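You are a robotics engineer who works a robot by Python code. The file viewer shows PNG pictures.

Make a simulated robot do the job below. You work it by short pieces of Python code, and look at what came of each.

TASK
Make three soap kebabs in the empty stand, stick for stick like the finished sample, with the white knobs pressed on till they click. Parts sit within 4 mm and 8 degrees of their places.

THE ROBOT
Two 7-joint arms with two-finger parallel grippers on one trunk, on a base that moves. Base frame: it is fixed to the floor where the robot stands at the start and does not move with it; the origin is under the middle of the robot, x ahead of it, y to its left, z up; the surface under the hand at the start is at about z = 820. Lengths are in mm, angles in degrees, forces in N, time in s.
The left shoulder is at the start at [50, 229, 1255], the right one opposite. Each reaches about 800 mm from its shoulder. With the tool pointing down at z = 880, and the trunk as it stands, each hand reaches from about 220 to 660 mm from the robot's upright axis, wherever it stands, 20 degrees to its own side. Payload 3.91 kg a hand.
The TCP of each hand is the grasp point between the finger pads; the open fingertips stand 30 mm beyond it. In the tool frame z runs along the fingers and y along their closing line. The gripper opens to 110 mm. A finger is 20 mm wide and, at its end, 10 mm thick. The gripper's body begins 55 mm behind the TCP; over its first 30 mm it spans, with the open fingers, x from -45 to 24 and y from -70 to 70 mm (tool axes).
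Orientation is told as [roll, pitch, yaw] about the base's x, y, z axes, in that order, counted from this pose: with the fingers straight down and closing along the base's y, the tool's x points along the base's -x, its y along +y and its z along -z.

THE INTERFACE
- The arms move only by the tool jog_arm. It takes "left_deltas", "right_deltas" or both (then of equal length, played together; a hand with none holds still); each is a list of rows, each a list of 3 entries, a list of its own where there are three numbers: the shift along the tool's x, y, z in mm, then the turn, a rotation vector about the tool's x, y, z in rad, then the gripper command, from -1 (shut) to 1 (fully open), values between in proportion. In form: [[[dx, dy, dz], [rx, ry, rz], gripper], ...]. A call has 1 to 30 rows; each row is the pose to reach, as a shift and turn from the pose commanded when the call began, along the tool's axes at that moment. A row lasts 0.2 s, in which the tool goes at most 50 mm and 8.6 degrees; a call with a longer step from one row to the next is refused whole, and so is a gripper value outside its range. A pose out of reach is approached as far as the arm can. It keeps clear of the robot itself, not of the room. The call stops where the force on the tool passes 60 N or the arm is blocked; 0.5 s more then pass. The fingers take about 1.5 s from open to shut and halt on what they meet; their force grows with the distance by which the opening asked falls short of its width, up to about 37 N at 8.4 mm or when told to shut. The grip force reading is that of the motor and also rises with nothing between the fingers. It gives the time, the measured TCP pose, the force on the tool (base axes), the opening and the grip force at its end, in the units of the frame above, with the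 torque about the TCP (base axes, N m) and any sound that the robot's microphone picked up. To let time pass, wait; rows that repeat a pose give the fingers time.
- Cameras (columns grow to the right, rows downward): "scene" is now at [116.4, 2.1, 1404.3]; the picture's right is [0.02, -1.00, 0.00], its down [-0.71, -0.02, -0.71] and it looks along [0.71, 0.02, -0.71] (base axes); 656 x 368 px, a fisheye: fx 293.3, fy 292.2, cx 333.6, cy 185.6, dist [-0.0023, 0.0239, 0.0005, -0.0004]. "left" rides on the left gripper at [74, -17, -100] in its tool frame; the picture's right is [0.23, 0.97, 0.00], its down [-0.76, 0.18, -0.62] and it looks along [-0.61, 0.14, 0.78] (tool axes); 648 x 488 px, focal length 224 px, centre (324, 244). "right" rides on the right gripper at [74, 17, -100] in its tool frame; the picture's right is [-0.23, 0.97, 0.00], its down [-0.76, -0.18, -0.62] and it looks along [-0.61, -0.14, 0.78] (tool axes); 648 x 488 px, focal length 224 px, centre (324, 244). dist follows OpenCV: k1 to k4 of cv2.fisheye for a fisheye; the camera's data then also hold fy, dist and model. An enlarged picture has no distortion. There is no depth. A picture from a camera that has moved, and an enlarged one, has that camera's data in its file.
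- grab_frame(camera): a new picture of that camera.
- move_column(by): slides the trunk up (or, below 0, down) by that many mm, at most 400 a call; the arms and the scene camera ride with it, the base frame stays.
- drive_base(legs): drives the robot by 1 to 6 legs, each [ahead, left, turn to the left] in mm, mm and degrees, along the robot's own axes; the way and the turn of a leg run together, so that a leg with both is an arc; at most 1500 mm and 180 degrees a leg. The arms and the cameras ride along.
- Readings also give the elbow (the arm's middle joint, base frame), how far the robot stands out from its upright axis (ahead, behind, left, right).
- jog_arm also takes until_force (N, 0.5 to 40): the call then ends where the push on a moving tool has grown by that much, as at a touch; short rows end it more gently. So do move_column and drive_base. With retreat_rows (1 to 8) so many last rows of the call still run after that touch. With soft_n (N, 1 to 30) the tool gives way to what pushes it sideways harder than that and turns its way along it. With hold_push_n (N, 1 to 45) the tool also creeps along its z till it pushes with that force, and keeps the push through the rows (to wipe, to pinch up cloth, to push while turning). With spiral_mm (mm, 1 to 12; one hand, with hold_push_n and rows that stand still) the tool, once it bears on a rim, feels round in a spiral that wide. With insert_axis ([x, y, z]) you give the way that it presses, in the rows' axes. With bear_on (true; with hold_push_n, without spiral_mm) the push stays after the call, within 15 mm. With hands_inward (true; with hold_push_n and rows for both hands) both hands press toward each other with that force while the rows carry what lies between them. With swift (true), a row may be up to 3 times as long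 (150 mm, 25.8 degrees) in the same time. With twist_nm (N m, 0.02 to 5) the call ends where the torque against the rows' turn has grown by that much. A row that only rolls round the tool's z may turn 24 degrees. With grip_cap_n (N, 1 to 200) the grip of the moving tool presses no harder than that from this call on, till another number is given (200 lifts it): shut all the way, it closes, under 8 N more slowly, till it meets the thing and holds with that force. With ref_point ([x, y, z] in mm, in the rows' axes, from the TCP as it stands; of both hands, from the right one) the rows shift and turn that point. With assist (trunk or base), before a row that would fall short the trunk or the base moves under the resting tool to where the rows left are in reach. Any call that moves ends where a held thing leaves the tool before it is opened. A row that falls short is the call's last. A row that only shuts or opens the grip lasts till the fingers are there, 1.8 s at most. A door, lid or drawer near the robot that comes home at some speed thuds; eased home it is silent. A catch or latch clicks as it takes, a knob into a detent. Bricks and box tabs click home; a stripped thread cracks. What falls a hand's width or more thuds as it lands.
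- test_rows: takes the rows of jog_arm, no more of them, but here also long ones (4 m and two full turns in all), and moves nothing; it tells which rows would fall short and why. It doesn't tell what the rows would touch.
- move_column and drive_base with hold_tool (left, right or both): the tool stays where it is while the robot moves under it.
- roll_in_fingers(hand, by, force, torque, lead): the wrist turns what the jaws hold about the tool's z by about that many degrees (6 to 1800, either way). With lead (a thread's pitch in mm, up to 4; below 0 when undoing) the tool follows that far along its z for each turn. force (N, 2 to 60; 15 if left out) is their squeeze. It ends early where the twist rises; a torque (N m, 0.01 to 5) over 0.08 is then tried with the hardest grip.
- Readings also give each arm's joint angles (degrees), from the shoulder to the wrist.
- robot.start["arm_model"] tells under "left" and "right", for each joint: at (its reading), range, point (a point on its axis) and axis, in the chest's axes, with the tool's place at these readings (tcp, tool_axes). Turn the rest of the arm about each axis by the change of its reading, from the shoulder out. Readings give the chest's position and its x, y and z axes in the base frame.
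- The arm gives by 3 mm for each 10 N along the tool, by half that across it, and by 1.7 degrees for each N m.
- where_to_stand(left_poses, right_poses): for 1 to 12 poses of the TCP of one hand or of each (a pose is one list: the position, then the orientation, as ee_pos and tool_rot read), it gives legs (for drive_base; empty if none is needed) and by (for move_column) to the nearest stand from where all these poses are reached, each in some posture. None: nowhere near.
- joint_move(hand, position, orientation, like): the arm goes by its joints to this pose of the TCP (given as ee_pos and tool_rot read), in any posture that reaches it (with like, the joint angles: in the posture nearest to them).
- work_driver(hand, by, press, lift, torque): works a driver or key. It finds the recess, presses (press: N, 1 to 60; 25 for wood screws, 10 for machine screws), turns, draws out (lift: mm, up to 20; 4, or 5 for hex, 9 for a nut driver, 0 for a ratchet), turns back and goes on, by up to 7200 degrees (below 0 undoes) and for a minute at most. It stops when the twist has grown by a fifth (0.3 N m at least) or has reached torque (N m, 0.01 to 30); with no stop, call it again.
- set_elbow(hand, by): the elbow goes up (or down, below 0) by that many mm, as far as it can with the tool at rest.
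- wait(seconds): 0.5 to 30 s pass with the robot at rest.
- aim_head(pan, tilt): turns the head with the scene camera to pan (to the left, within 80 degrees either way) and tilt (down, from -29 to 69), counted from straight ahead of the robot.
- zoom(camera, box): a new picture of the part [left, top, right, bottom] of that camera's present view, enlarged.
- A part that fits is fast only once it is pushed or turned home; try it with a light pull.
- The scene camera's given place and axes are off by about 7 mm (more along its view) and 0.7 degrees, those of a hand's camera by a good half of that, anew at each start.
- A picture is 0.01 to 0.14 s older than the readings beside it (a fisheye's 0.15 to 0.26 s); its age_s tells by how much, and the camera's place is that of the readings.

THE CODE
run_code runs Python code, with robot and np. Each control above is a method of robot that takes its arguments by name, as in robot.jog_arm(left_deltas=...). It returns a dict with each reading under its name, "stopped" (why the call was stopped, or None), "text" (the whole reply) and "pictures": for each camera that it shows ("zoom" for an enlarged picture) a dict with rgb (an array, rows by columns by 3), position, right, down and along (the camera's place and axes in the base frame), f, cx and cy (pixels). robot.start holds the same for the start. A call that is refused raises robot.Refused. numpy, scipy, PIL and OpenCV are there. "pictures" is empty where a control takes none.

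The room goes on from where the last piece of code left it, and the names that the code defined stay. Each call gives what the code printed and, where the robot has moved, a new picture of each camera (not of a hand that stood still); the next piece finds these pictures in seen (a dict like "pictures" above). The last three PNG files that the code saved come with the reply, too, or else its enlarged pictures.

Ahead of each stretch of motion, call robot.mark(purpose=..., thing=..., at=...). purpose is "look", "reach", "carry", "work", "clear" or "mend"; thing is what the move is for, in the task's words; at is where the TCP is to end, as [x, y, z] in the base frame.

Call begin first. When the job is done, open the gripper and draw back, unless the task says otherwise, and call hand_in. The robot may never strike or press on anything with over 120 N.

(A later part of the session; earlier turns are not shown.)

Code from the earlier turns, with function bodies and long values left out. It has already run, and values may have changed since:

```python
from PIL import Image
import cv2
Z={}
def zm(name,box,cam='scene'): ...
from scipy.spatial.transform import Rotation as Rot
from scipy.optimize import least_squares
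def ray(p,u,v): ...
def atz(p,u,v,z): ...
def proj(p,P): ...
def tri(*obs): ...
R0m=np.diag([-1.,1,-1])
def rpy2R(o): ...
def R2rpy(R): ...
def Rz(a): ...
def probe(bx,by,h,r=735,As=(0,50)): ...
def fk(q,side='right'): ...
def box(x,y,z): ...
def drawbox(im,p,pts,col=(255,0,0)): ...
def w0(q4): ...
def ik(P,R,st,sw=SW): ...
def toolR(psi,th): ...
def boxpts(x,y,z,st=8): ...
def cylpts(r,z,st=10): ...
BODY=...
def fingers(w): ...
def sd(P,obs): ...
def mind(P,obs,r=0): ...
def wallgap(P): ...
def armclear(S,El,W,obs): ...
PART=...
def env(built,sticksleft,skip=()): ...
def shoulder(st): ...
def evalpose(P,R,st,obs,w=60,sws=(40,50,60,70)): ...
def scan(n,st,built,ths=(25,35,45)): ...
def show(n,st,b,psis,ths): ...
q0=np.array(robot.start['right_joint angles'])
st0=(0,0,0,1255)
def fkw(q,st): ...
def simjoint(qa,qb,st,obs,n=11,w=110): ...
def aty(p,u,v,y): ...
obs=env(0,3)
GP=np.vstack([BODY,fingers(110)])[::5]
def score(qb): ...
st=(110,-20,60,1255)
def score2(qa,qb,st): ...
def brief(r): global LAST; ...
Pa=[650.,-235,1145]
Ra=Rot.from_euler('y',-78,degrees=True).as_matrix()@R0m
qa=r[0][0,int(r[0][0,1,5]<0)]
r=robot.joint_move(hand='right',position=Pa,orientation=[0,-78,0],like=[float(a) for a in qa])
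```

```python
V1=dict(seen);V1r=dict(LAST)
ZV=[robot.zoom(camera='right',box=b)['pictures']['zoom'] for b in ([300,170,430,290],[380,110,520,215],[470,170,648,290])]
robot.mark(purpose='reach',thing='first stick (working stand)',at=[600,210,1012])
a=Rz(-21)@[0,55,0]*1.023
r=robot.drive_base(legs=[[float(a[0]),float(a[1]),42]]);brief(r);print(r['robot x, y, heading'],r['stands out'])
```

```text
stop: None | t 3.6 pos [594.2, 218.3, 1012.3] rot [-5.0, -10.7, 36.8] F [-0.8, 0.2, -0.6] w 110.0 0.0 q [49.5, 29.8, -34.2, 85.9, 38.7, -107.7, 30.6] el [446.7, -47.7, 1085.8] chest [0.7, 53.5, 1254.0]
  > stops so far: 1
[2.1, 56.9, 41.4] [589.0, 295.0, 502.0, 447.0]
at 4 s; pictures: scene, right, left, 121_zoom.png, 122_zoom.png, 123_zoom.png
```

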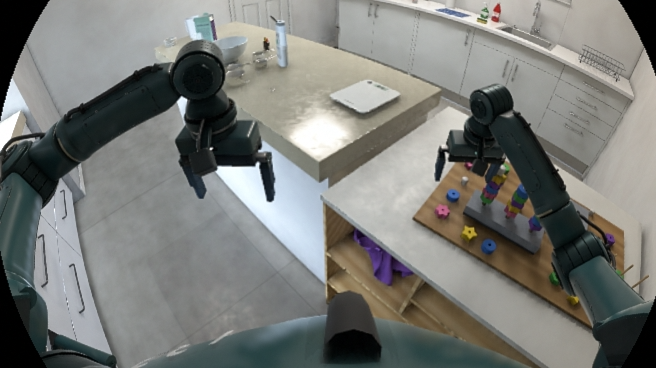

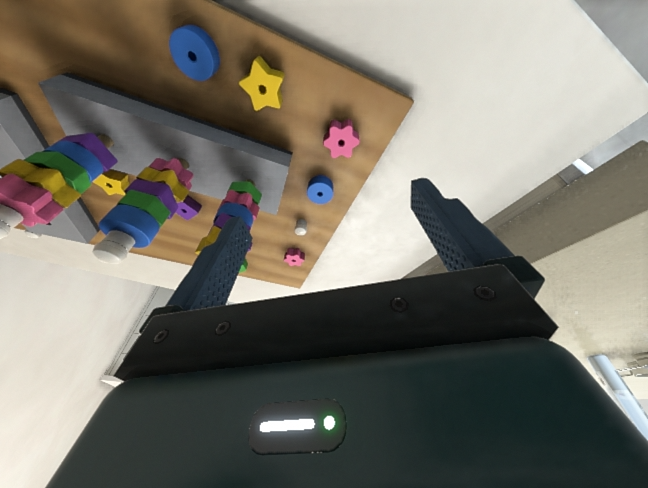

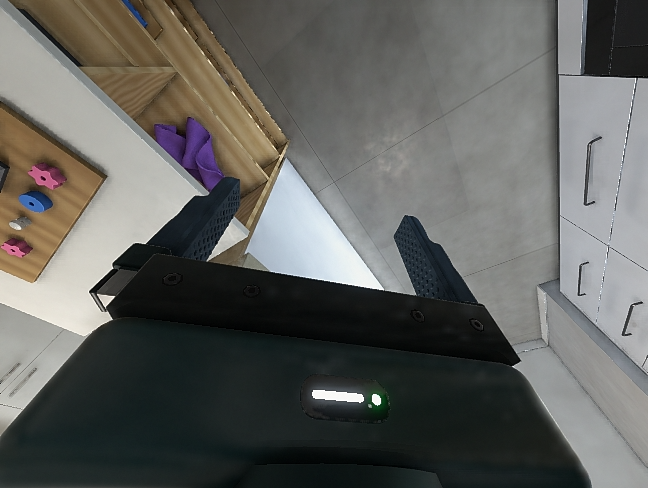

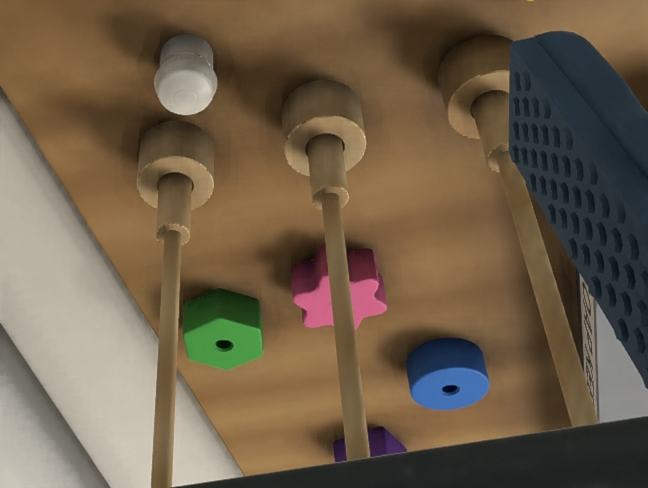

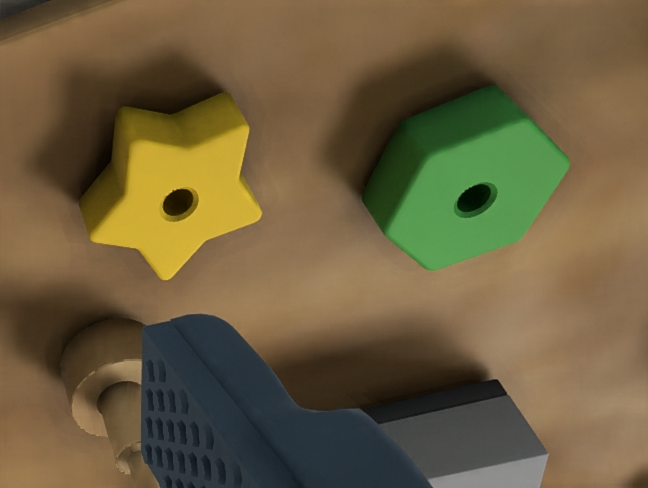

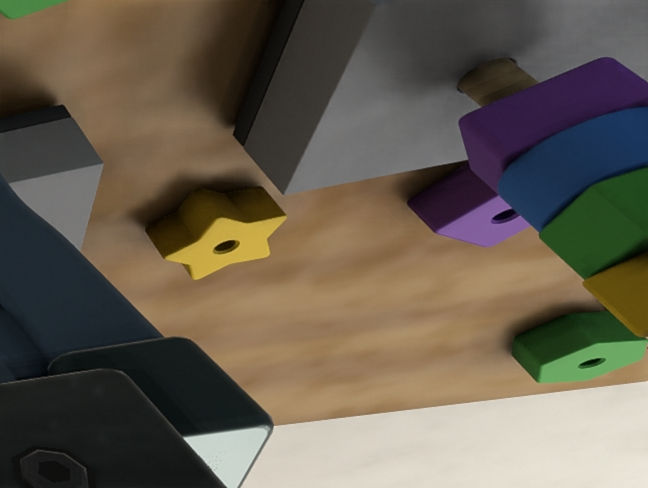

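```python
V2=dict(seen)
im=ZV[0]['rgb'][240:440,550:630];Image.fromarray(im).resize((400,1000),Image.BICUBIC).rotate(90,expand=True).save('lab.png')
ZW=[robot.zoom(camera='right',box=b)['pictures']['zoom'] for b in ([0,110,150,270],[90,130,290,280],[160,10,370,170],[260,160,370,280])]
ZS=robot.zoom(camera='scene',box=[420,150,580,270])['pictures']['zoom']
Image.fromarray(np.hstack([ZW[0]['rgb'],ZW[1]['rgb']])).save('w01.png')
Image.fromarray(ZS['rgb']).save('zs.png')
```

```text
at 4 s; pictures: lab.png, w01.png, zs.png
```

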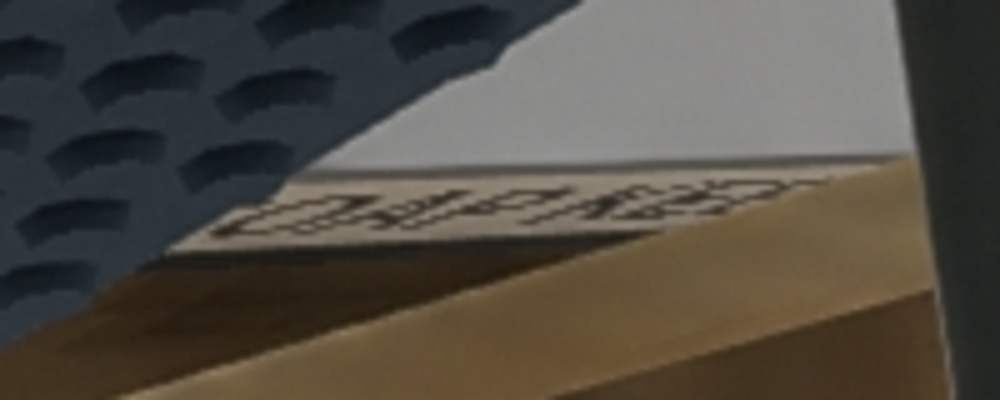

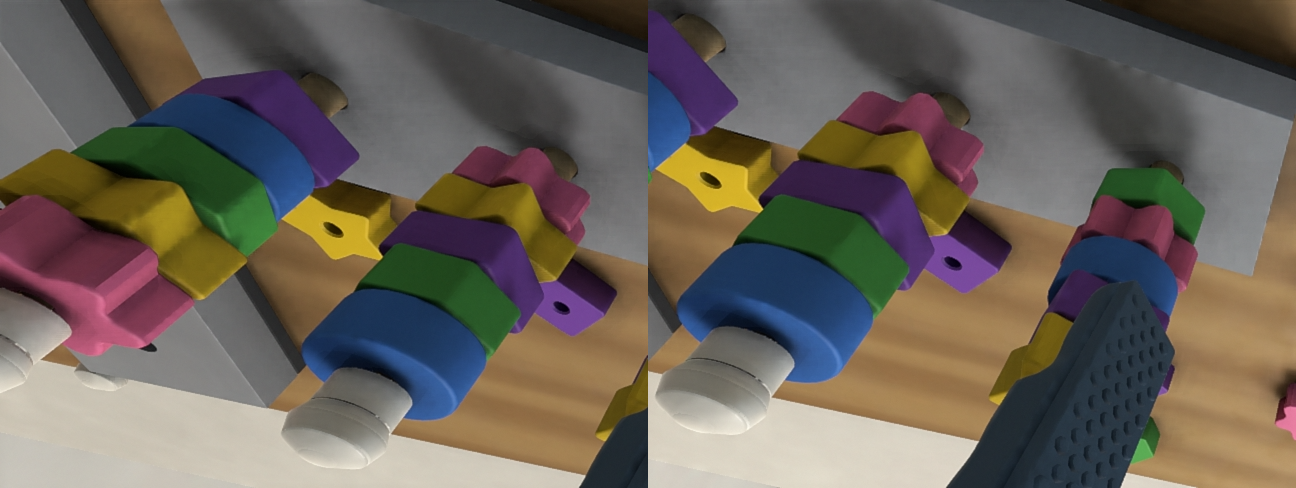

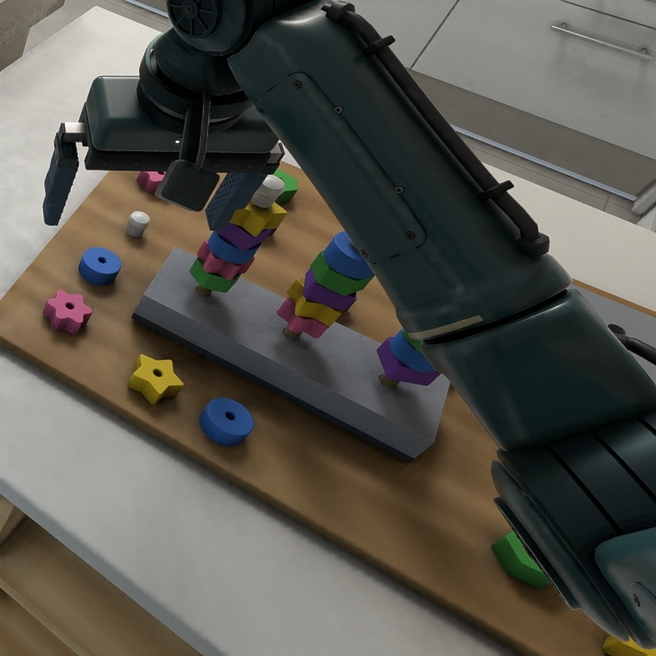

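```python
robot.mark(purpose='reach',thing='first stick (working stand)',at=[665,328,1012])
a=Rz(-41.4-5.5)@[112,-1,0]
r=robot.drive_base(legs=[[float(a[0]),float(a[1]),11]]);brief(r);print(r['robot x, y, heading'],r['stands out'])
r=robot.aim_head(pan=-50,tilt=43);brief(r)
```

```text
stop: None | t 5.2 pos [660.7, 329.3, 1013.0] rot [-5.1, -10.8, 48.1] F [0.0, 0.2, 0.5] w 110.0 0.1 q [49.5, 29.8, -34.2, 86.0, 38.7, -107.7, 30.6] el [569.5, 40.3, 1089.7] chest [109.5, 54.7, 1253.9]
  > stops so far: 1
[108.2, 52.8, 52.2] [589.0, 295.0, 502.0, 447.0]
stop: None | t 6.8 pos [660.8, 329.4, 1013.2] rot [-5.1, -10.8, 48.1] F [0.0, -0.1, -0.3] w 110.0 0.2 q [49.4, 29.8, -34.2, 86.0, 38.7, -107.7, 30.6] el [569.2, 40.3, 1088.9] chest [109.5, 54.6, 1253.9]
  > stops so far: 1
at 7 s; pictures: scene, right, left
```

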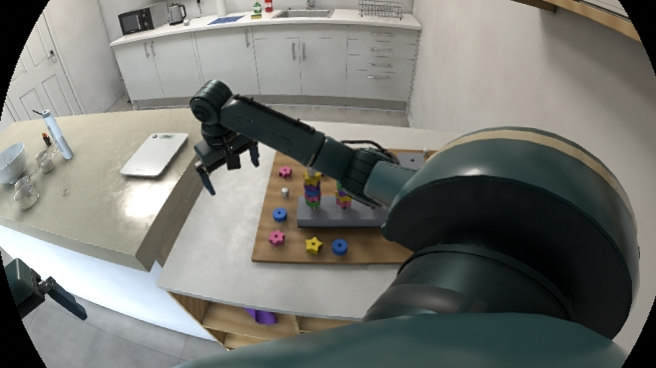

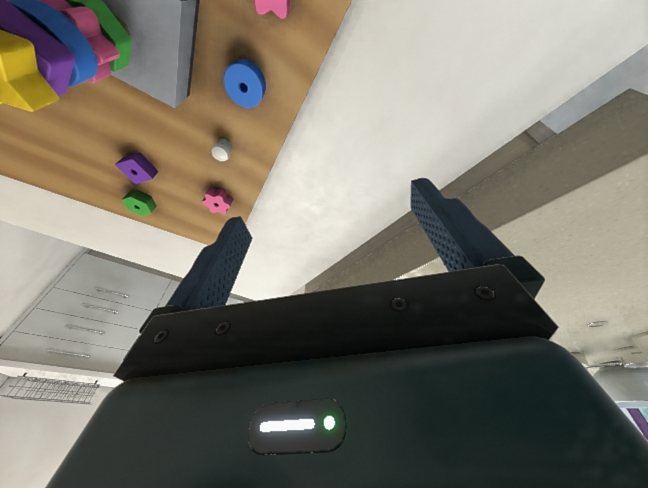

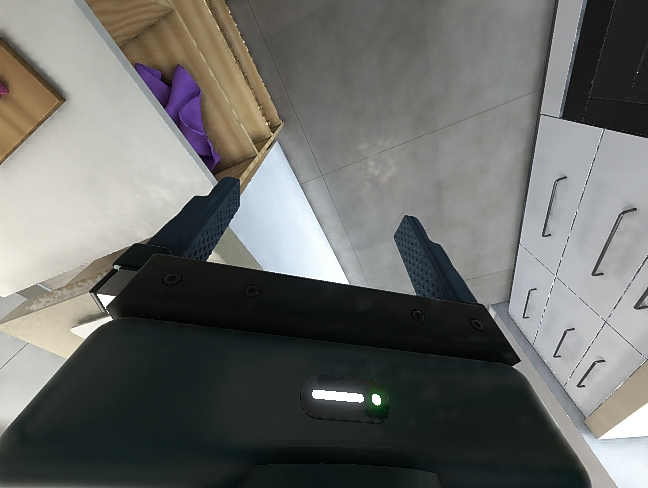

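```python
V3=dict(seen)
ZX=[robot.zoom(camera='right',box=b)['pictures']['zoom'] for b in ([180,50,288,131],[170,135,278,216],[90,145,198,226],[0,0,160,120])]
ZS3=[robot.zoom(camera='scene',box=b)['pictures']['zoom'] for b in ([255,155,365,265],)]
PART['knob3']=tuple(atz(V3['right'],222,153,850)[:2]);print(PART['knob3'])
def stand(r=None):
    r=r or LAST;c=r['chest position'];ax=np.array(r['chest axes']);return (c[0],c[1],float(np.degrees(np.arctan2(ax[0][1],ax[0][0]))),c[2])
st=stand();print(st,shoulder(st),LAST['chest axes']);qn=np.array(LAST['right_joint angles']);print(fkw(qn,st)[0])
obs=env(0,3);obs['counter']=(420,1500,490,1500,960)
for Pb,psi,th in (([740,170,1200],30,70),([740,120,1200],25,65),([720,60,1180],20,60),([760,150,1230],30,75),([730,100,1230],25,70)):
    for s in (45.,75.):
        r=ik(np.array(Pb,float),toolR(psi,th),st,np.array([s]));qb=r[0][0,int(r[0][0,1,5]>0)]
        print(Pb,psi,th,s,qb.round(),r[1].round(),score2(qn,qb,st))
```

```text
(np.float64(763.9774065933351), np.float64(245.29780311950648))
(109.5, 54.6, 52.28783083955026, 1253.9) [ 321.25  -45.92 1253.9 ] [[0.6117, 0.7911, 0.0], [-0.7911, 0.6117, 0.0], [0.0, 0.0, 1.0]]
[ 659.86  328.26 1011.53]
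[740, 170, 1200] 30 70 45.0 [  13.   51.   10.  130. -161.   81.   39.] [[ 551. -146. 1070.]] (219, 98, 0, -146)
[740, 170, 1200] 30 70 75.0 [   6.   78.    3.  130. -156.   70.   65.] [[ 577. -210. 1191.]] (172, 108, 0, -210)
[740, 120, 1200] 25 65 45.0 [   6.   53.   21.  133. -155.   88.   39.] [[ 544. -171. 1077.]] (230, 99, 0, -171)
[740, 120, 1200] 25 65 75.0 [ -26.   78.   38.  133. -148.   74.   63.] [[ 557. -241. 1198.]] (148, 79, 0, -241)
[720, 60, 1180] 20 60 45.0 [  -9.   51.   38.  139. -150.   92.   39.] [[ 511. -208. 1069.]] (237, 99, 0, -208)
[720, 60, 1180] 20 60 75.0 [ 126.  110. -114.  139. -143.   77.   63.] [[ 515. -281. 1194.]] (358, 108, 0, -281)
[760, 150, 1230] 30 75 45.0 [  10.   53.   17.  129. -159.   75.   37.] [[ 551. -161. 1080.]] (198, 101, 0, -161)
[760, 150, 1230] 30 75 75.0 [ -14.   79.   26.  129. -156.   64.   64.] [[ 566. -229. 1199.]] (131, 88, 0, -229)
[730, 100, 1230] 25 70 45.0 [   1.   55.   29.  137. -153.   86.   39.] [[ 539. -187. 1083.]] (214, 101, 0, -187)
[730, 100, 1230] 25 70 75.0 [ 134.  104. -118.  137. -148.   72.   64.] [[ 540. -261. 1206.]] (334, 108, 0, -261)
at 7 s; pictures: 136_zoom.png, 137_zoom.png, 138_zoom.png
```

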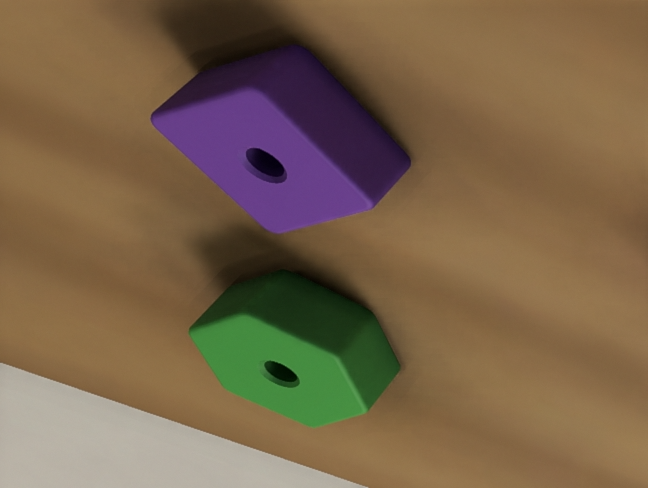

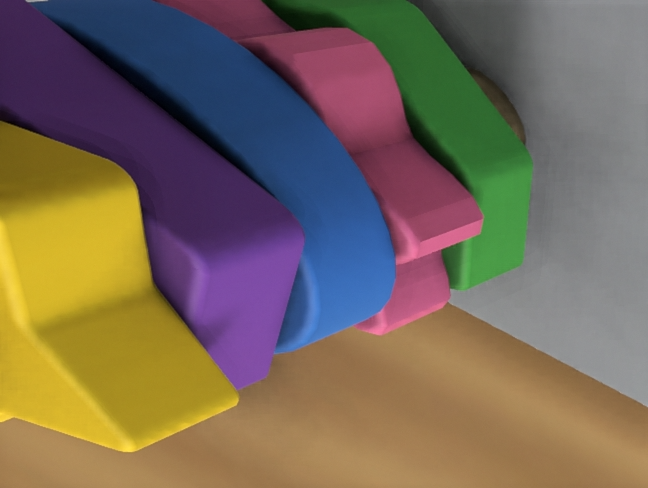

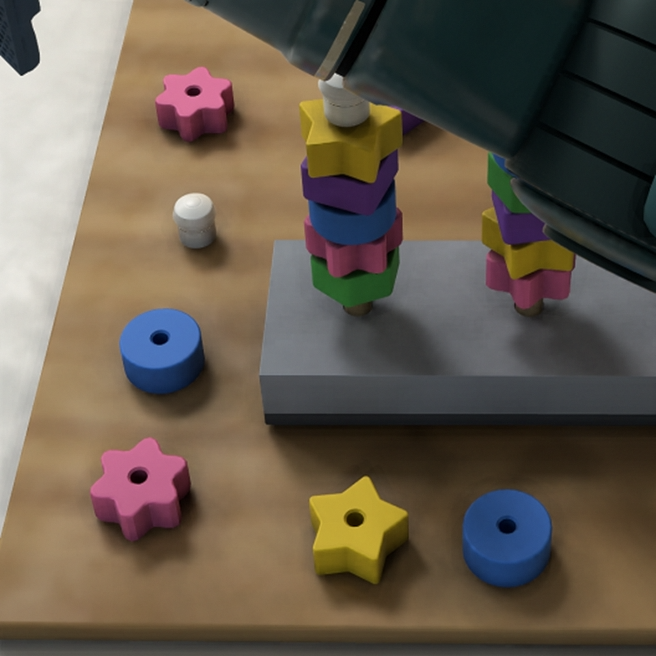

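```python
for Pb,psi,th in (([790,130,1200],25,72),([800,100,1200],25,70),([800,170,1210],30,75),([780,60,1200],20,70)):
    for s in (45.,60,75.):
        r=ik(np.array(Pb,float),toolR(psi,th),st,np.array([s]));qb=r[0][0,int(r[0][0,1,5]>0)]
        print(Pb,psi,th,s,qb.round(),r[1].round(),score2(qn,qb,st))
Pb=[790.,130,1200];Rb=toolR(27,74)
r=ik(np.array(Pb),Rb,st,np.array([55.]));qb=r[0][0,int(r[0][0,1,5]>0)];print(qb,R2rpy(Rb))
robot.mark(purpose='reach',thing='first stick',at=Pb)
r=robot.joint_move(hand='right',position=Pb,orientation=[float(a) for a in R2rpy(Rb)],like=[float(a) for a in qb]);brief(r)
```

```text
[790, 130, 1200] 25 72 45.0 [   6.   52.   19.  124. -161.   73.   37.] [[ 542. -167. 1073.]] (209, 100, 0, -167)
[790, 130, 1200] 25 72 60 [  -2.   65.   18.  124. -159.   69.   50.] [[ 555. -207. 1126.]] (178, 105, 0, -207)
[790, 130, 1200] 25 72 75.0 [ -16.   77.   25.  124. -158.   64.   64.] [[ 562. -232. 1189.]] (134, 79, 0, -232)
[800, 100, 1200] 25 70 45.0 [   1.   53.   28.  123. -155.   73.   33.] [[ 535. -186. 1077.]] (201, 101, 0, -186)
[800, 100, 1200] 25 70 60 [ -12.   65.   31.  123. -152.   67.   46.] [[ 542. -226. 1130.]] (161, 91, 0, -226)
[800, 100, 1200] 25 70 75.0 [ -35.   75.   46.  123. -152.   60.   59.] [[ 545. -252. 1193.]] (122, 53, 0, -252)
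[800, 170, 1210] 30 75 45.0 [  14.   52.   11.  119. -161.   68.   36.] [[ 557. -146. 1078.]] (197, 100, 0, -146)
[800, 170, 1210] 30 75 60 [  11.   65.    6.  119. -160.   63.   49.] [[ 571. -184. 1130.]] (174, 105, 0, -184)
[800, 170, 1210] 30 75 75.0 [   8.   78.    0.  119. -159.   58.   63.] [[ 579. -208. 1191.]] (154, 106, 0, -208)
[780, 60, 1200] 20 70 45.0 [  -8.   52.   37.  130. -156.   77.   36.] [[ 513. -208. 1071.]] (204, 101, 0, -208)
[780, 60, 1200] 20 70 60 [ -24.   62.   44.  130. -154.   71.   49.] [[ 517. -250. 1126.]] (159, 82, 0, -250)
[780, 60, 1200] 20 70 75.0 [ 129.  110. -119.  130. -153.   64.   62.] [[ 519. -277. 1191.]] (347, 108, 0, -277)
[  -1.76   59.84   20.73  124.43 -159.62   66.25   44.87] [  -0.   74. -153.]
stop: None | t 12.2 pos [791.2, 130.9, 1200.1] rot [-0.3, 73.8, -153.3] F [-0.2, 0.5, 0.0] w 110.0 0.1 q [-29.9, 78.8, 35.5, 124.4, -159.3, 58.5, 67.6] el [557.5, -241.1, 1202.3] chest [109.6, 54.6, 1254.2]
  > stops so far: 1
at 12 s; pictures: scene, right
```

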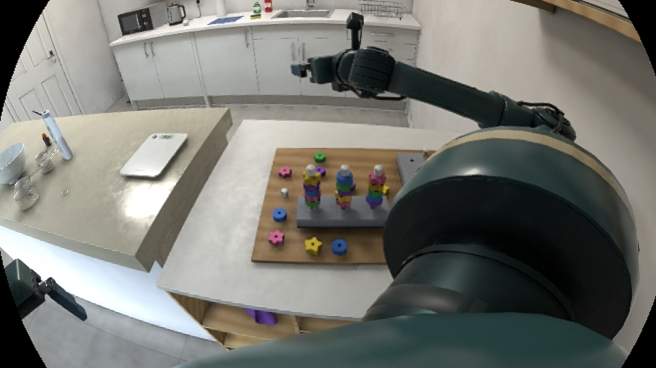

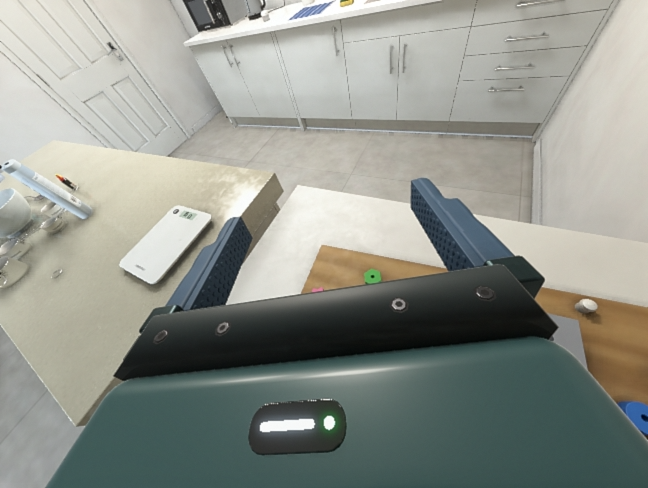

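```python
from scipy.spatial.transform import Slerp
V4=dict(seen)
Z4=[robot.zoom(camera='right',box=b)['pictures']['zoom'] for b in ([320,235,428,316],[540,265,648,346])]
ZS4=[robot.zoom(camera='scene',box=b)['pictures']['zoom'] for b in ([260,140,340,220],[320,145,400,225],[280,5,410,110])]
def meas(r=None):
    r=r or LAST;return np.array(r['right_ee_pos'],float),rpy2R(r['right_tool_rot'])
CMD=[np.array(Pb),Rb.copy()];GRIP=[110.]
def gcmd(w): return float(np.clip(2*w/110-1,-1,1))
def mkpath(wps,vmax=42,acc=14,blend=35,wmax=7.5,vend=None):
    "wps: (P,R,width) after the present commanded pose; smooth rows"
    W=[(CMD[0],CMD[1],GRIP[0])]+[(np.array(p,float),R,w) for p,R,w in wps]
    n=len(W);Ps=np.array([w[0] for w in W]);sl=Slerp(np.arange(n),Rot.from_matrix([w[1] for w in W]));ws=np.array([w[2] for w in W],float)
    k=vmax/wmax
    L=np.array([max(np.linalg.norm(Ps[i+1]-Ps[i]),k*np.degrees(Rot.from_matrix(W[i][1].T@W[i+1][1]).magnitude()),1e-3) for i in range(n-1)])
    lin=lambda u:np.array([np.interp(u,np.arange(n),Ps[:,j]) for j in range(3)])
    bl=np.broadcast_to(blend,(max(n-2,1),))
    U=np.linspace(0,n-1,200*(n-1)+1);D=lin(U).T
    for i in range(1,n-1):
        a=min(bl[i-1]/L[i-1],.5);b=min(bl[i-1]/L[i],.5);m=(U>i-a)&(U<i+b)
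        if m.any():
            t=np.where(U[m]<i,.5*(U[m]-i+a)/a,.5+.5*(U[m]-i)/b)[:,None];D[m]=(1-t)**2*lin(i-a)+2*t*(1-t)*Ps[i]+t*t*lin(i+b)
    RR=sl(U);ds=np.maximum(np.linalg.norm(np.diff(D,axis=0),axis=1),k*np.degrees((RR[:-1].inv()*RR[1:]).magnitude()))+1e-9;S=np.r_[0,np.cumsum(ds)]
    for N in range(1,80):
        i=np.arange(N);v=np.minimum(np.minimum((i+.8)*acc,(N-i-.4)*acc*(vend or 1)),vmax)
        if v.sum()>=S[-1]: break
    s=np.cumsum(v)/v.sum()*S[-1];u=np.clip(np.interp(s,S,U),0,n-1)
    return [(np.array([np.interp(a,U,D[:,j]) for j in range(3)]),sl(a).as_matrix(),float(np.interp(a,np.arange(n),ws))) for a in u]
def torows(path):
    return [[[float(a) for a in CMD[1].T@(P-CMD[0])],[float(a) for a in Rot.from_matrix(CMD[1].T@R).as_rotvec()],gcmd(w)] for P,R,w in path]
def check(path,obs,held=None,sws=(50,80),verbose=True,wopen=None):
    best=(999,'',0);arm=(999,'',0);Dm=[];pv=(CMD[0],CMD[1],GRIP[0]);stn=stand()
    for k,(P,R,w) in enumerate(path):
        for Pq in ((P+pv[0])/2,P):
            pts=np.vstack([BODY,fingers(wopen or max(w,6))]+([held] if held is not None else []))
            c=mind(Pq+pts@R.T,obs)
            if c[0]<best[0]: best=(round(c[0],1),c[1],k)
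        pv=(P,R,w);r=ik(P,R,stn,np.array(sws,float))
        if r is None: Dm.append(-1);continue
        Dm.append(round(r[2]))
        for e_ in r[1]:
            c=armclear(shoulder(stn),e_,P-190*R[:,2],obs)
            if c[0]<arm[0]: arm=(round(c[0]),c[1],k)
    t=robot.test_rows(right_deltas=torows(path))['text']
    if verbose: print('rows',len(path),'grip clr',best,'arm clr',arm,'D',min(Dm),max(Dm),'|',t.replace('\n',' ')[:400])
    return best,arm,t
def go(path,**kw):
    r=robot.jog_arm(right_deltas=torows(path),**kw);brief(r)
    if r['stopped']: CMD[0],CMD[1]=meas(r)
    else: CMD[0],CMD[1]=path[-1][0].copy(),path[-1][1].copy()
    GRIP[0]=path[-1][2]
    P,R=meas(r);print('  meas-cmd',P-CMD[0],np.degrees(Rot.from_matrix(R@CMD[1].T).as_rotvec()))
    return r
def tcp(G,R,g): return np.array(G,float)-g*R[:,2]
R1=toolR(2,30)
path=mkpath([(tcp([642,-203,975],R1,15),R1,30)])
check(path,env(0,3))
```

```text
rows 13 grip clr (8.2, 'st0', 11) arm clr (16, 'wall', 8) D 252 314 | every row is in reach
at 12 s; pictures: scene, 143_zoom.png, 144_zoom.png, 145_zoom.png
```

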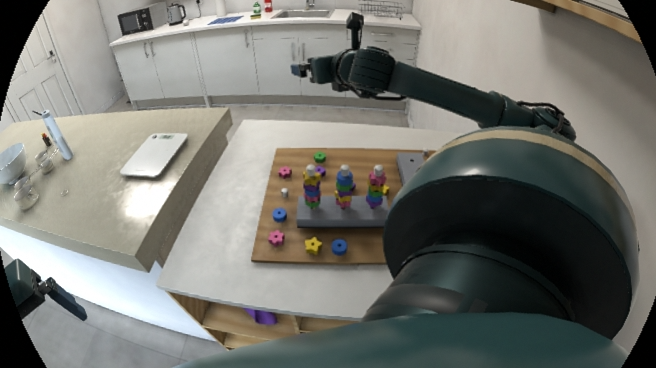

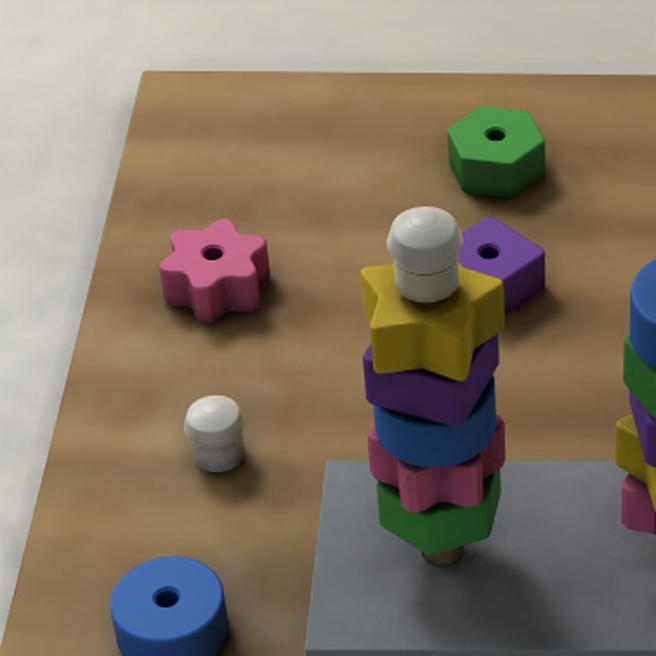

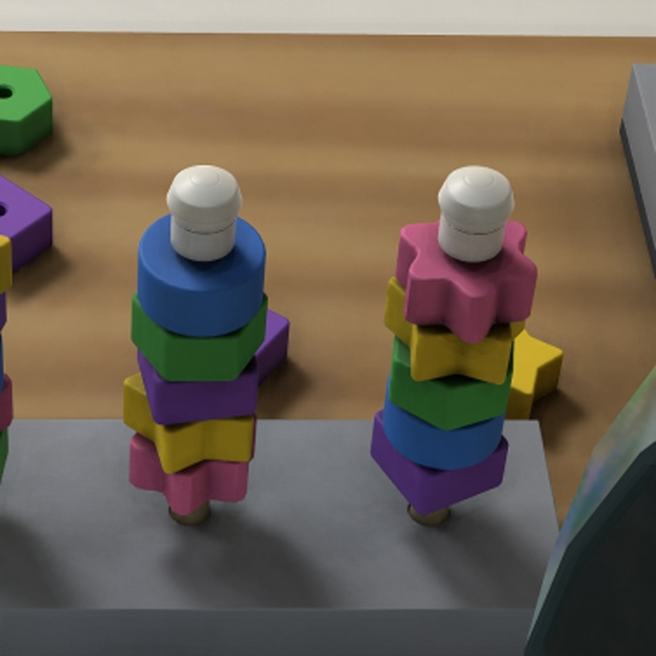

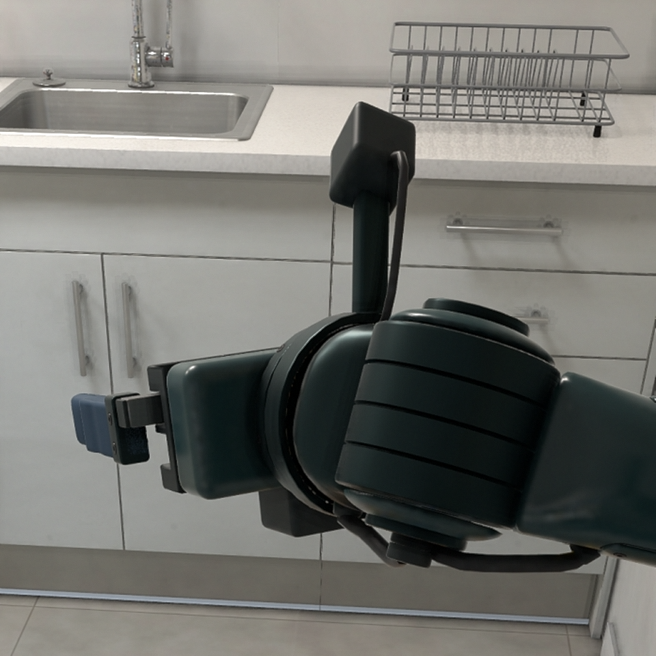

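```python
BODY=np.vstack([boxpts((-24,24),(-61,61),(-105,-55)),boxpts((-45,-24),(-25,25),(-105,-58)),cylpts(36,(-160,-105)),boxpts((64,96),(3,35),(-126,-94)),boxpts((30,80),(0,25),(-135,-120))])
P1=tcp([638,-203,980],R1,15)
path=mkpath([(P1,R1,30)]);check(path,env(0,3))
robot.mark(purpose='reach',thing='first stick',at=P1.tolist())
r=go(path)
```

```text
rows 13 grip clr (13.5, 'st0', 11) arm clr (15, 'wall', 8) D 249 314 | every row is in reach
stop: None | t 15.6 pos [630.1, -203.0, 992.2] rot [-0.1, 30.1, -178.1] F [0.0, 0.2, 0.1] w 29.9 0.1 q [-49.7, 14.1, 72.9, 131.8, -131.5, 82.2, 14.8] el [262.3, -280.8, 1057.5] chest [109.6, 54.6, 1253.6]
  > right joints allow a turn about the tool's z of: [200.0, -190.0]
  > stops so far: 1
  meas-cmd [-0.4   0.26 -0.79] [ 0.09 -0.1  -0.05]
at 16 s; pictures: scene, right
```

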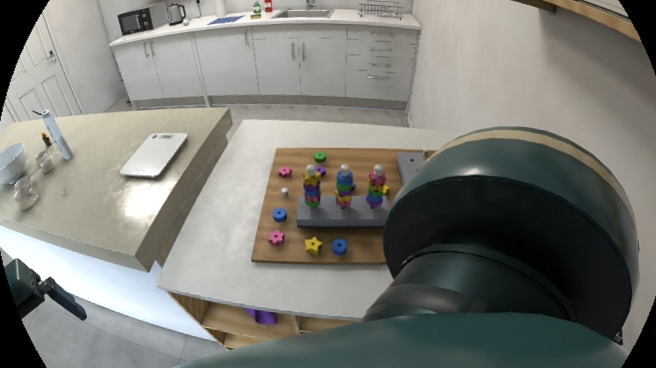

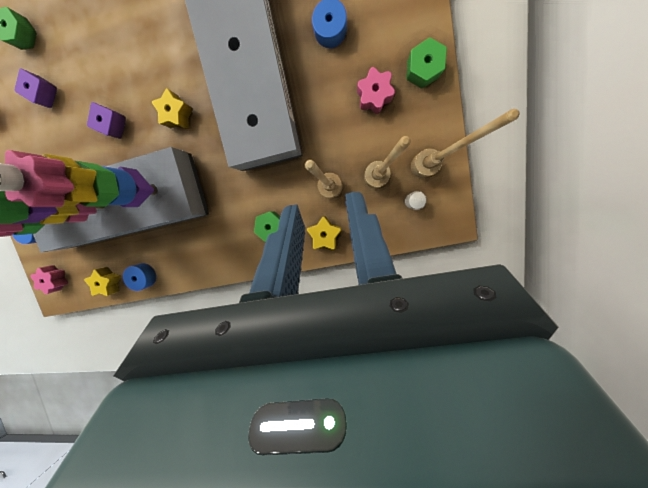

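```python
from scipy import ndimage as ndi
def zoomat(P,view=None,mag=6,cam='right'):
    view=view or seen[cam];u,v=proj(view,P) if len(P)==3 else P;H,Wd=view['rgb'].shape[:2];a,b=Wd/mag/2,H/mag/2
    u=np.clip(u,a,Wd-a);v=np.clip(v,b,H-b)
    return robot.zoom(camera=cam,box=[int(round(u-a)),int(round(v-b)),int(round(u+a)),int(round(v+b))])['pictures']['zoom']
def findhole(p,P,rmm=3.5,smm=12,uv=None):
    uv=proj(p,P) if uv is None else np.array(uv,float);dep=(np.array(P)-p['position'])@p['along']
    if dep<=0: return None
    k=p['f']/dep;H,Wd=p['rgb'].shape[:2]
    if not(8<uv[0]<Wd-8 and 8<uv[1]<H-8): return None
    g=ndi.gaussian_filter(p['rgb'].astype(float).max(2),1);yy,xx=np.mgrid[:H,:Wd];m=np.hypot(xx-uv[0],yy-uv[1])<smm*k
    bh=ndi.grey_closing(g,size=(int(rmm*k*3.2)|1,)*2)-g;bs=ndi.gaussian_filter(bh,rmm*k*.4)
    i=np.argmax(np.where(m,bs,-1));y0,x0=divmod(i,Wd);rr=np.hypot(xx-x0,yy-y0)
    bg=np.median(g[(rr>rmm*k*1.6)&(rr<rmm*k*2.2)]);lo=np.percentile(g[rr<rmm*k*.6],15)
    if bg-lo<25: return None
    lab,_=ndi.label((g<lo+(bg-lo)*.5)&(rr<rmm*k*2.4));l=lab[y0,x0]
    if l==0: return None
    c=max(cv2.findContours((lab==l).astype(np.uint8),cv2.RETR_EXTERNAL,cv2.CHAIN_APPROX_NONE)[0],key=len)
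    if len(c)<8: return None
    (x,y),(a,b),an=cv2.fitEllipse(c);return np.array([x,y]),(a/k,b/k),((x,y),(a,b),an)
V5=dict(seen);Z5={}
HOLES=dict(h0=(930,-135,860),h1=(853,-137,860),h2=(776,-140,860))
def P3(n): return np.array(HOLES[n] if n in HOLES else [*PART[n],846.],float)
for n in list(PART)+list(HOLES):
    uv=proj(V5['right'],P3(n))
    if 0<uv[0]<648 and 0<uv[1]<300: Z5[n]=zoomat(P3(n))
for n,uv in (('s0',(322,178)),('s1',(388,162)),('s2a',(440,155)),('s2b',(495,125)),('fing',(325,215))): Z5[n]=zoomat(uv)
def sheet(items,fn,cols=6,sz=200):
    t=[]
    for im,lab in items:
        im=cv2.resize(np.ascontiguousarray(im),(sz,sz),interpolation=cv2.INTER_CUBIC);cv2.putText(im,lab,(2,14),0,.45,(255,255,255),1,cv2.LINE_AA);t.append(im)
    while len(t)%cols:t.append(np.zeros((sz,sz,3),np.uint8))
    Image.fromarray(np.vstack([np.hstack(t[i:i+cols]) for i in range(0,len(t),cols)])).save(fn)
def crop(im,uv,h):
    im=cv2.copyMakeBorder(im,h,h,h,h,cv2.BORDER_CONSTANT);u,v=int(round(uv[0])),int(round(uv[1]));return im[v:v+2*h,u:u+2*h]
OBS=[];items=[]
views=[('v0',[Z['e'],Z['h']]),('v1',ZV),('v2',ZW),('v3',ZX),('v4',Z4),('v5',list(Z5.values()))]
for vn,ps in views:
    for n in [k for k in PART if 'knob' not in k]+list(HOLES):
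        c_=[(np.linalg.norm(proj(p,P3(n))-[324,244]),i) for i,p in enumerate(ps)];p=ps[min(c_)[1]]
        h=findhole(p,P3(n),6 if n in HOLES else 3.5,14)
        if h is None: continue
        im=np.ascontiguousarray(p['rgb']).copy();cv2.ellipse(im,h[2],(255,255,255),1)
        items.append((crop(im,h[0],60),f'{len(OBS)} {vn} {n}'));OBS.append((vn,n,p,h[0]))
sheet(items,'holes.png',8,150)
Image.fromarray(np.vstack([np.hstack([Z5['s0']['rgb'],Z5['s1']['rgb']]),np.hstack([Z5['s2a']['rgb'],Z5['fing']['rgb']])])).save('st.png')
```

```text
at 16 s; pictures: holes.png, st.png
```

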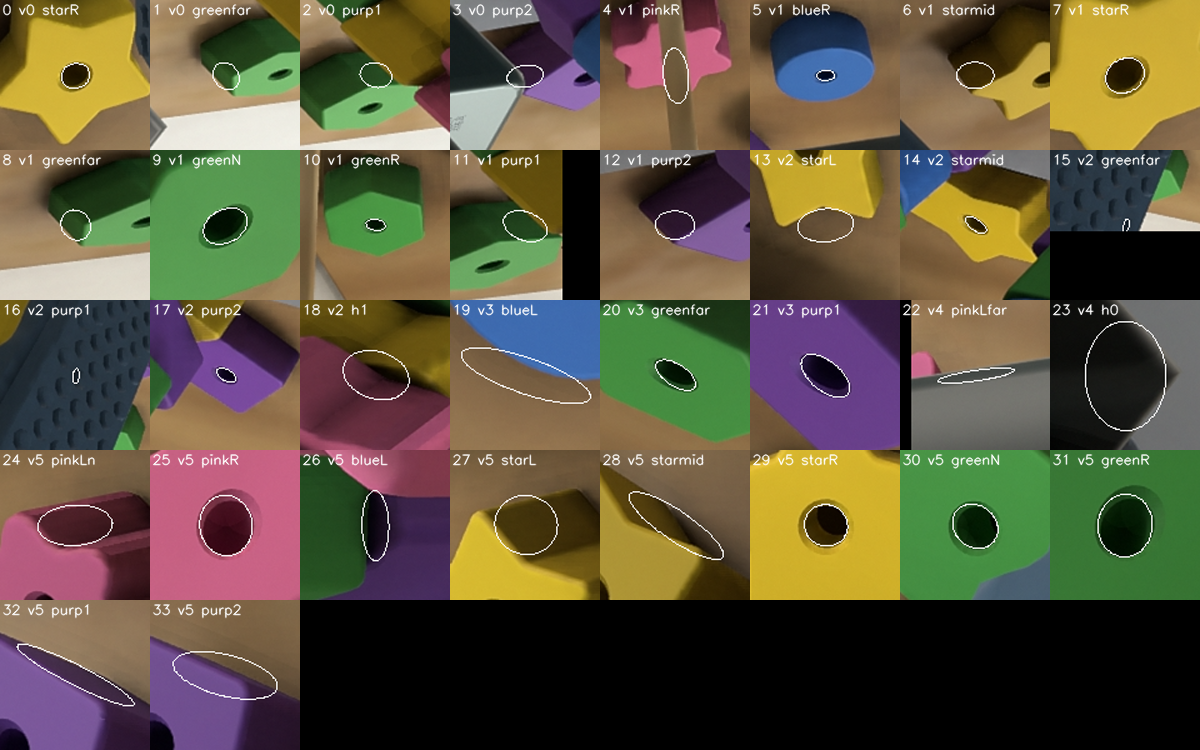

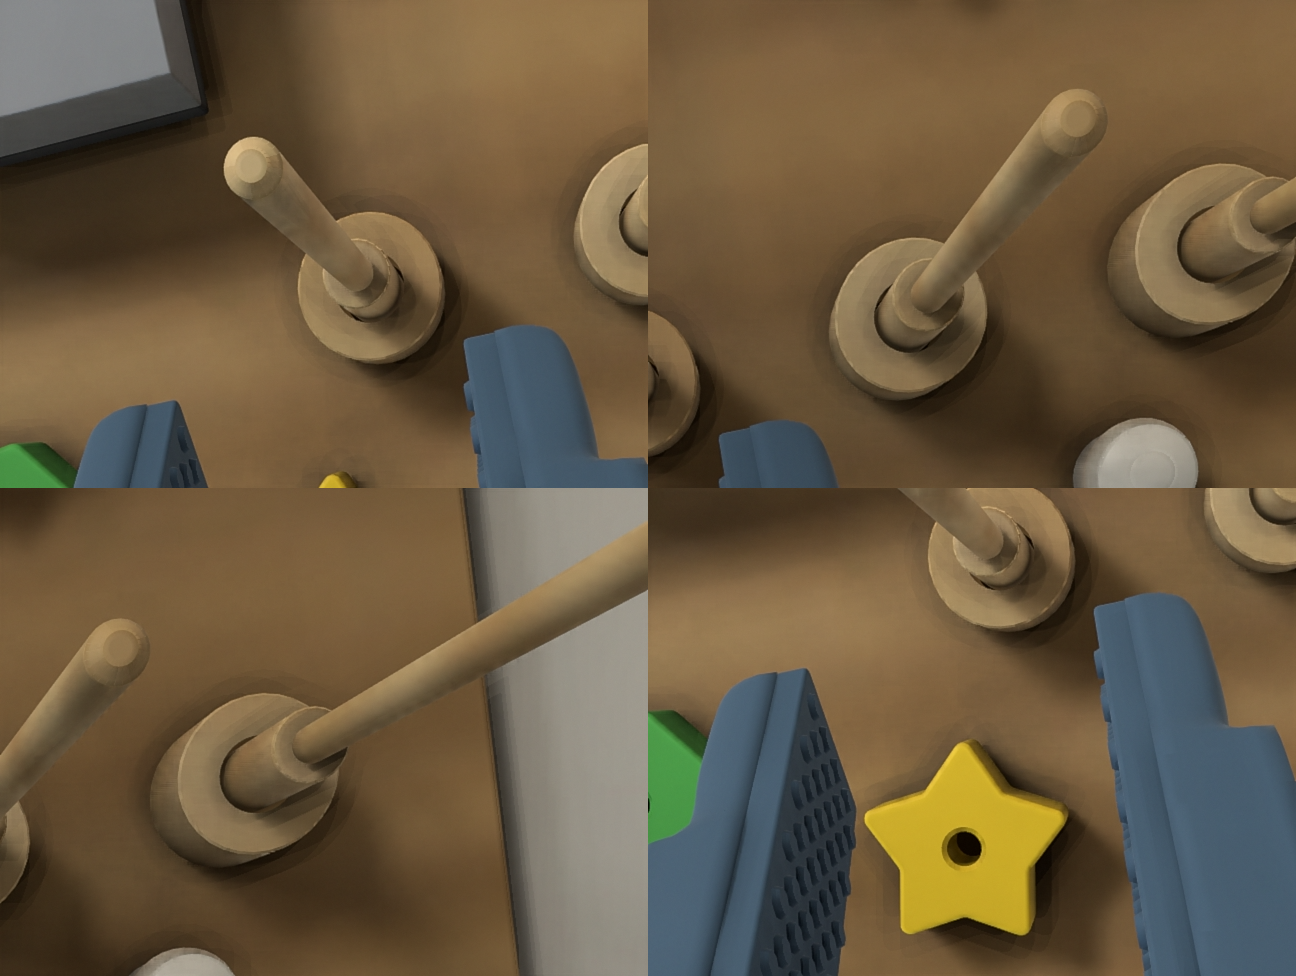

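```python
p5=V5['right']
for n,uv in dict(greenfar=(3,27),purp1=(33,87),purp2=(105,119),starmid=(167,108),blueR=(329,17),pinkR=(375,87),greenR=(428,59),starR=(324,233),greenN=(266,226),blueN=(136,277),starL=(97,283),pinkLn=(44,280)).items():
    PART[n]=tuple(atz(p5,*uv,846)[:2]);print(n,np.round(PART[n]),end='; ')
HOLES['h1']=atz(p5,234,44,860);HOLES['h2']=atz(p5,252,120,860);HOLES['h0']=2*HOLES['h1']-HOLES['h2'];print(HOLES)
PART['blueL']=tuple(atz(V3['right'],243,87,846)[:2]);PART['pinkLfar']=tuple(atz(V3['right'],216,203,846)[:2])
for n in list(Z5):
    if n in PART or n in HOLES: Z5[n]=zoomat(P3(n))
for n in ('h1','blueR','greenfar','blueN'): Z5[n]=zoomat(P3(n))
def findhole(p,P,rmm=3.5,smm=12,uv=None,cands=False):
    uv=proj(p,P) if uv is None else np.array(uv,float);dep=(np.array(P)-p['position'])@p['along']
    if dep<=0: return None
    k=p['f']/dep;H,Wd=p['rgb'].shape[:2]
    if not(4<uv[0]<Wd-4 and 4<uv[1]<H-4): return None
    g=ndi.gaussian_filter(p['rgb'].astype(float).max(2),.8);best=None
    for th in np.arange(15,200,6):
        for c in cv2.findContours((g<th).astype(np.uint8),cv2.RETR_LIST,cv2.CHAIN_APPROX_NONE)[0]:
            if len(c)<14 or len(c)>rmm*k*14 or np.linalg.norm(c[:,0].mean(0)-uv)>smm*k: continue
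            (x,y),(a,b),an=el=cv2.fitEllipse(c);ar=cv2.contourArea(c)
            if not(1.5*rmm<max(a,b)/k<3.6*rmm) or min(a,b)/max(a,b)<.3 or abs(ar/(np.pi*a*b/4)-1)>.04: continue
            t=np.linspace(0,2*np.pi,48,endpoint=False);ca,sa=np.cos(np.radians(an)),np.sin(np.radians(an))
            def ring(dl): 
                ex,ey=(a/2+.5+dl)*np.cos(t),(b/2+.5+dl)*np.sin(t);return ndi.map_coordinates(g,[y+ex*sa+ey*ca,x+ex*ca-ey*sa],order=1,mode='nearest')
            s=np.percentile(ring(1.5)-ring(-1.5),25)
            if s>6 and (best is None or s>best[0]): best=(s,np.array([x,y]),(a/k,b/k),el)
    return None if best is None else best[1:]
def collect(views,smm=14):
    out=[];items=[]
    for vn,ps in views:
        for n in [k for k in PART if 'knob' not in k]+list(HOLES):
            c_=[(np.linalg.norm(proj(p,P3(n))-[324,244]),i) for i,p in enumerate(ps)];p=ps[min(c_)[1]]
            h=findhole(p,P3(n),6 if n in HOLES else 3.5,smm)
            if h is None: continue
            im=np.ascontiguousarray(p['rgb']).copy();cv2.ellipse(im,h[2],(255,255,255),1)
            items.append((crop(im,h[0],50),f'{len(out)} {vn} {n}'));out.append((vn,n,p,h[0]))
    if items: sheet(items,'holes.png',8,150)
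    return out
views=[('v0',[Z['e'],Z['h']]),('v1',ZV),('v2',ZW),('v3',ZX),('v4',Z4),('v5',list(Z5.values()))]
OBS=collect(views,18)
```

```text
greenfar [935. 170.]; purp1 [862. 155.]; purp2 [804.  66.]; starmid [799. -21.]; blueR [ 845. -229.]; pinkR [ 768. -267.]; greenR [ 782. -323.]; starR [ 620. -186.]; greenN [ 639. -115.]; blueN [598.  87.]; starL [598. 152.]; pinkLn [614. 240.]; {'h0': array([ 912.9 , -122.13,  860.  ]), 'h1': array([ 835.26, -125.49,  860.  ]), 'h2': array([ 757.63, -128.85,  860.  ])}
at 16 s; pictures: holes.png
```

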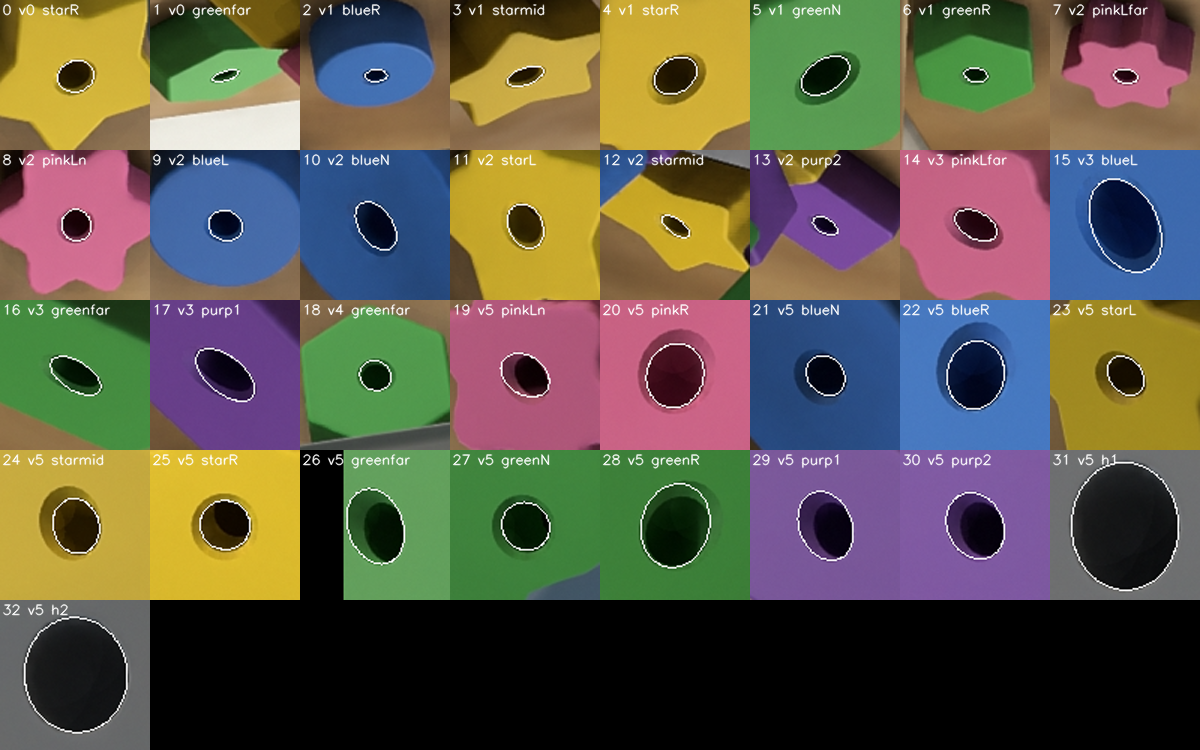

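```python
def camfix(p,x,dv=None):
    A=np.c_[p['right'],p['down'],p['along']];q=dict(p);u,_,vt=np.linalg.svd(A);A=u@vt
    pos=p['position']+A@x[:3];A2=A@Rot.from_rotvec(np.radians(x[3:6])).as_matrix()
    if dv is not None: pos=pos+dv[:3];A2=Rot.from_rotvec(np.radians(dv[3:])).as_matrix()@A2
    q['position']=pos;q['right'],q['down'],q['along']=A2.T;return q
def ba(OBS,extra=[],sv=(.5,.08)):
    names=sorted({o[1] for o in OBS});vs=sorted({o[0] for o in OBS+extra});en=sorted({o[1] for o in extra})
    nb=8+2*len(names);ne=nb+3*len(en)
    def un(x): 
        pts={n:np.r_[x[8+2*i:10+2*i],x[7] if n in HOLES else x[6]] for i,n in enumerate(names)};pts.update({n:x[nb+3*i:nb+3*i+3] for i,n in enumerate(en)})
        return pts,{v:x[ne+6*i:ne+6*i+6] for i,v in enumerate(vs)}
    def res(x):
        pts,dv=un(x);r=[]
        for vn,n,p,uv in OBS+extra:
            q=camfix(p,x[:6],dv[vn]);dep=(pts[n]-q['position'])@q['along'];r+=list((proj(q,pts[n])-uv)*dep/p['f']/.4)
        r+=list(x[:3]/3)+list(x[3:6]/.3)+[(x[7]-x[6]-14)/5]
        for v in vs: r+=list(dv[v][:3]/sv[0])+list(dv[v][3:]/sv[1])
        return np.array(r)
    x0=np.r_[np.zeros(6),846,860,np.concatenate([P3(n)[:2] for n in names]),np.concatenate([EX0[n] for n in en]) if en else [],np.zeros(6*len(vs))]
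    s=least_squares(res,x0,loss='soft_l1');cov=np.linalg.inv(s.jac.T@s.jac);pts,dv=un(s.x)
    print('cam',s.x[:6],'+-',np.sqrt(np.diag(cov))[:6],'ztop',s.x[6:8],np.sqrt(np.diag(cov))[6:8])
    rr=s.fun[:2*len(OBS+extra)].reshape(-1,2)*.4;print('rms',np.sqrt((rr**2).mean()),[(o[0],o[1],e_.round(1).tolist()) for o,e_ in zip(OBS+extra,rr) if np.linalg.norm(e_)>.9])
    return s.x,pts,dv
x,pts,dv=ba(OBS);print(pts);print(dv)
```

```text
cam [-1.04 -1.36 -0.32 -0.36  0.12 -0.07] +- [0.58 0.96 1.53 0.09 0.07 0.07] ztop [848.92 862.92] [1.94 5.36]
rms 0.15551889500878235 []
{'blueL': array([686.25, 244.79, 848.92]), 'blueN': array([596.13,  86.67, 848.92]), 'blueR': array([ 841.23, -227.56,  848.92]), 'greenN': array([ 637.14, -118.14,  848.92]), 'greenR': array([ 780.91, -321.  ,  848.92]), 'greenfar': array([931.61, 161.66, 848.92]), 'h1': array([ 831.93, -125.97,  862.92]), 'h2': array([ 755.33, -129.69,  862.92]), 'pinkLfar': array([853.16, 259.48, 848.92]), 'pinkLn': array([611.47, 239.45, 848.92]), 'pinkR': array([ 765.21, -266.25,  848.92]), 'purp1': array([860.92, 157.95, 848.92]), 'purp2': array([803.33,  69.74, 848.92]), 'starL': array([595.91, 148.1 , 848.92]), 'starR': array([ 617.91, -185.23,  848.92]), 'starmid': array([795.69, -24.2 , 848.92])}
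{'v0': array([-0.2 , -0.46, -0.03,  0.  , -0.01, -0.03]), 'v1': array([ 0.2 ,  0.54,  0.01, -0.  ,  0.01,  0.03]), 'v2': array([-0.  , -0.24, -0.05, -0.02,  0.03, -0.03]), 'v3': array([-0.04,  0.17,  0.14,  0.01, -0.03,  0.01]), 'v4': array([ 0.03, -0.02,  0.01, -0.  , -0.01, -0.  ]), 'v5': array([ 0.01,  0.05, -0.08, -0.02,  0.02,  0.02])}
at 16 s; pictures: none, as the robot has not moved
```

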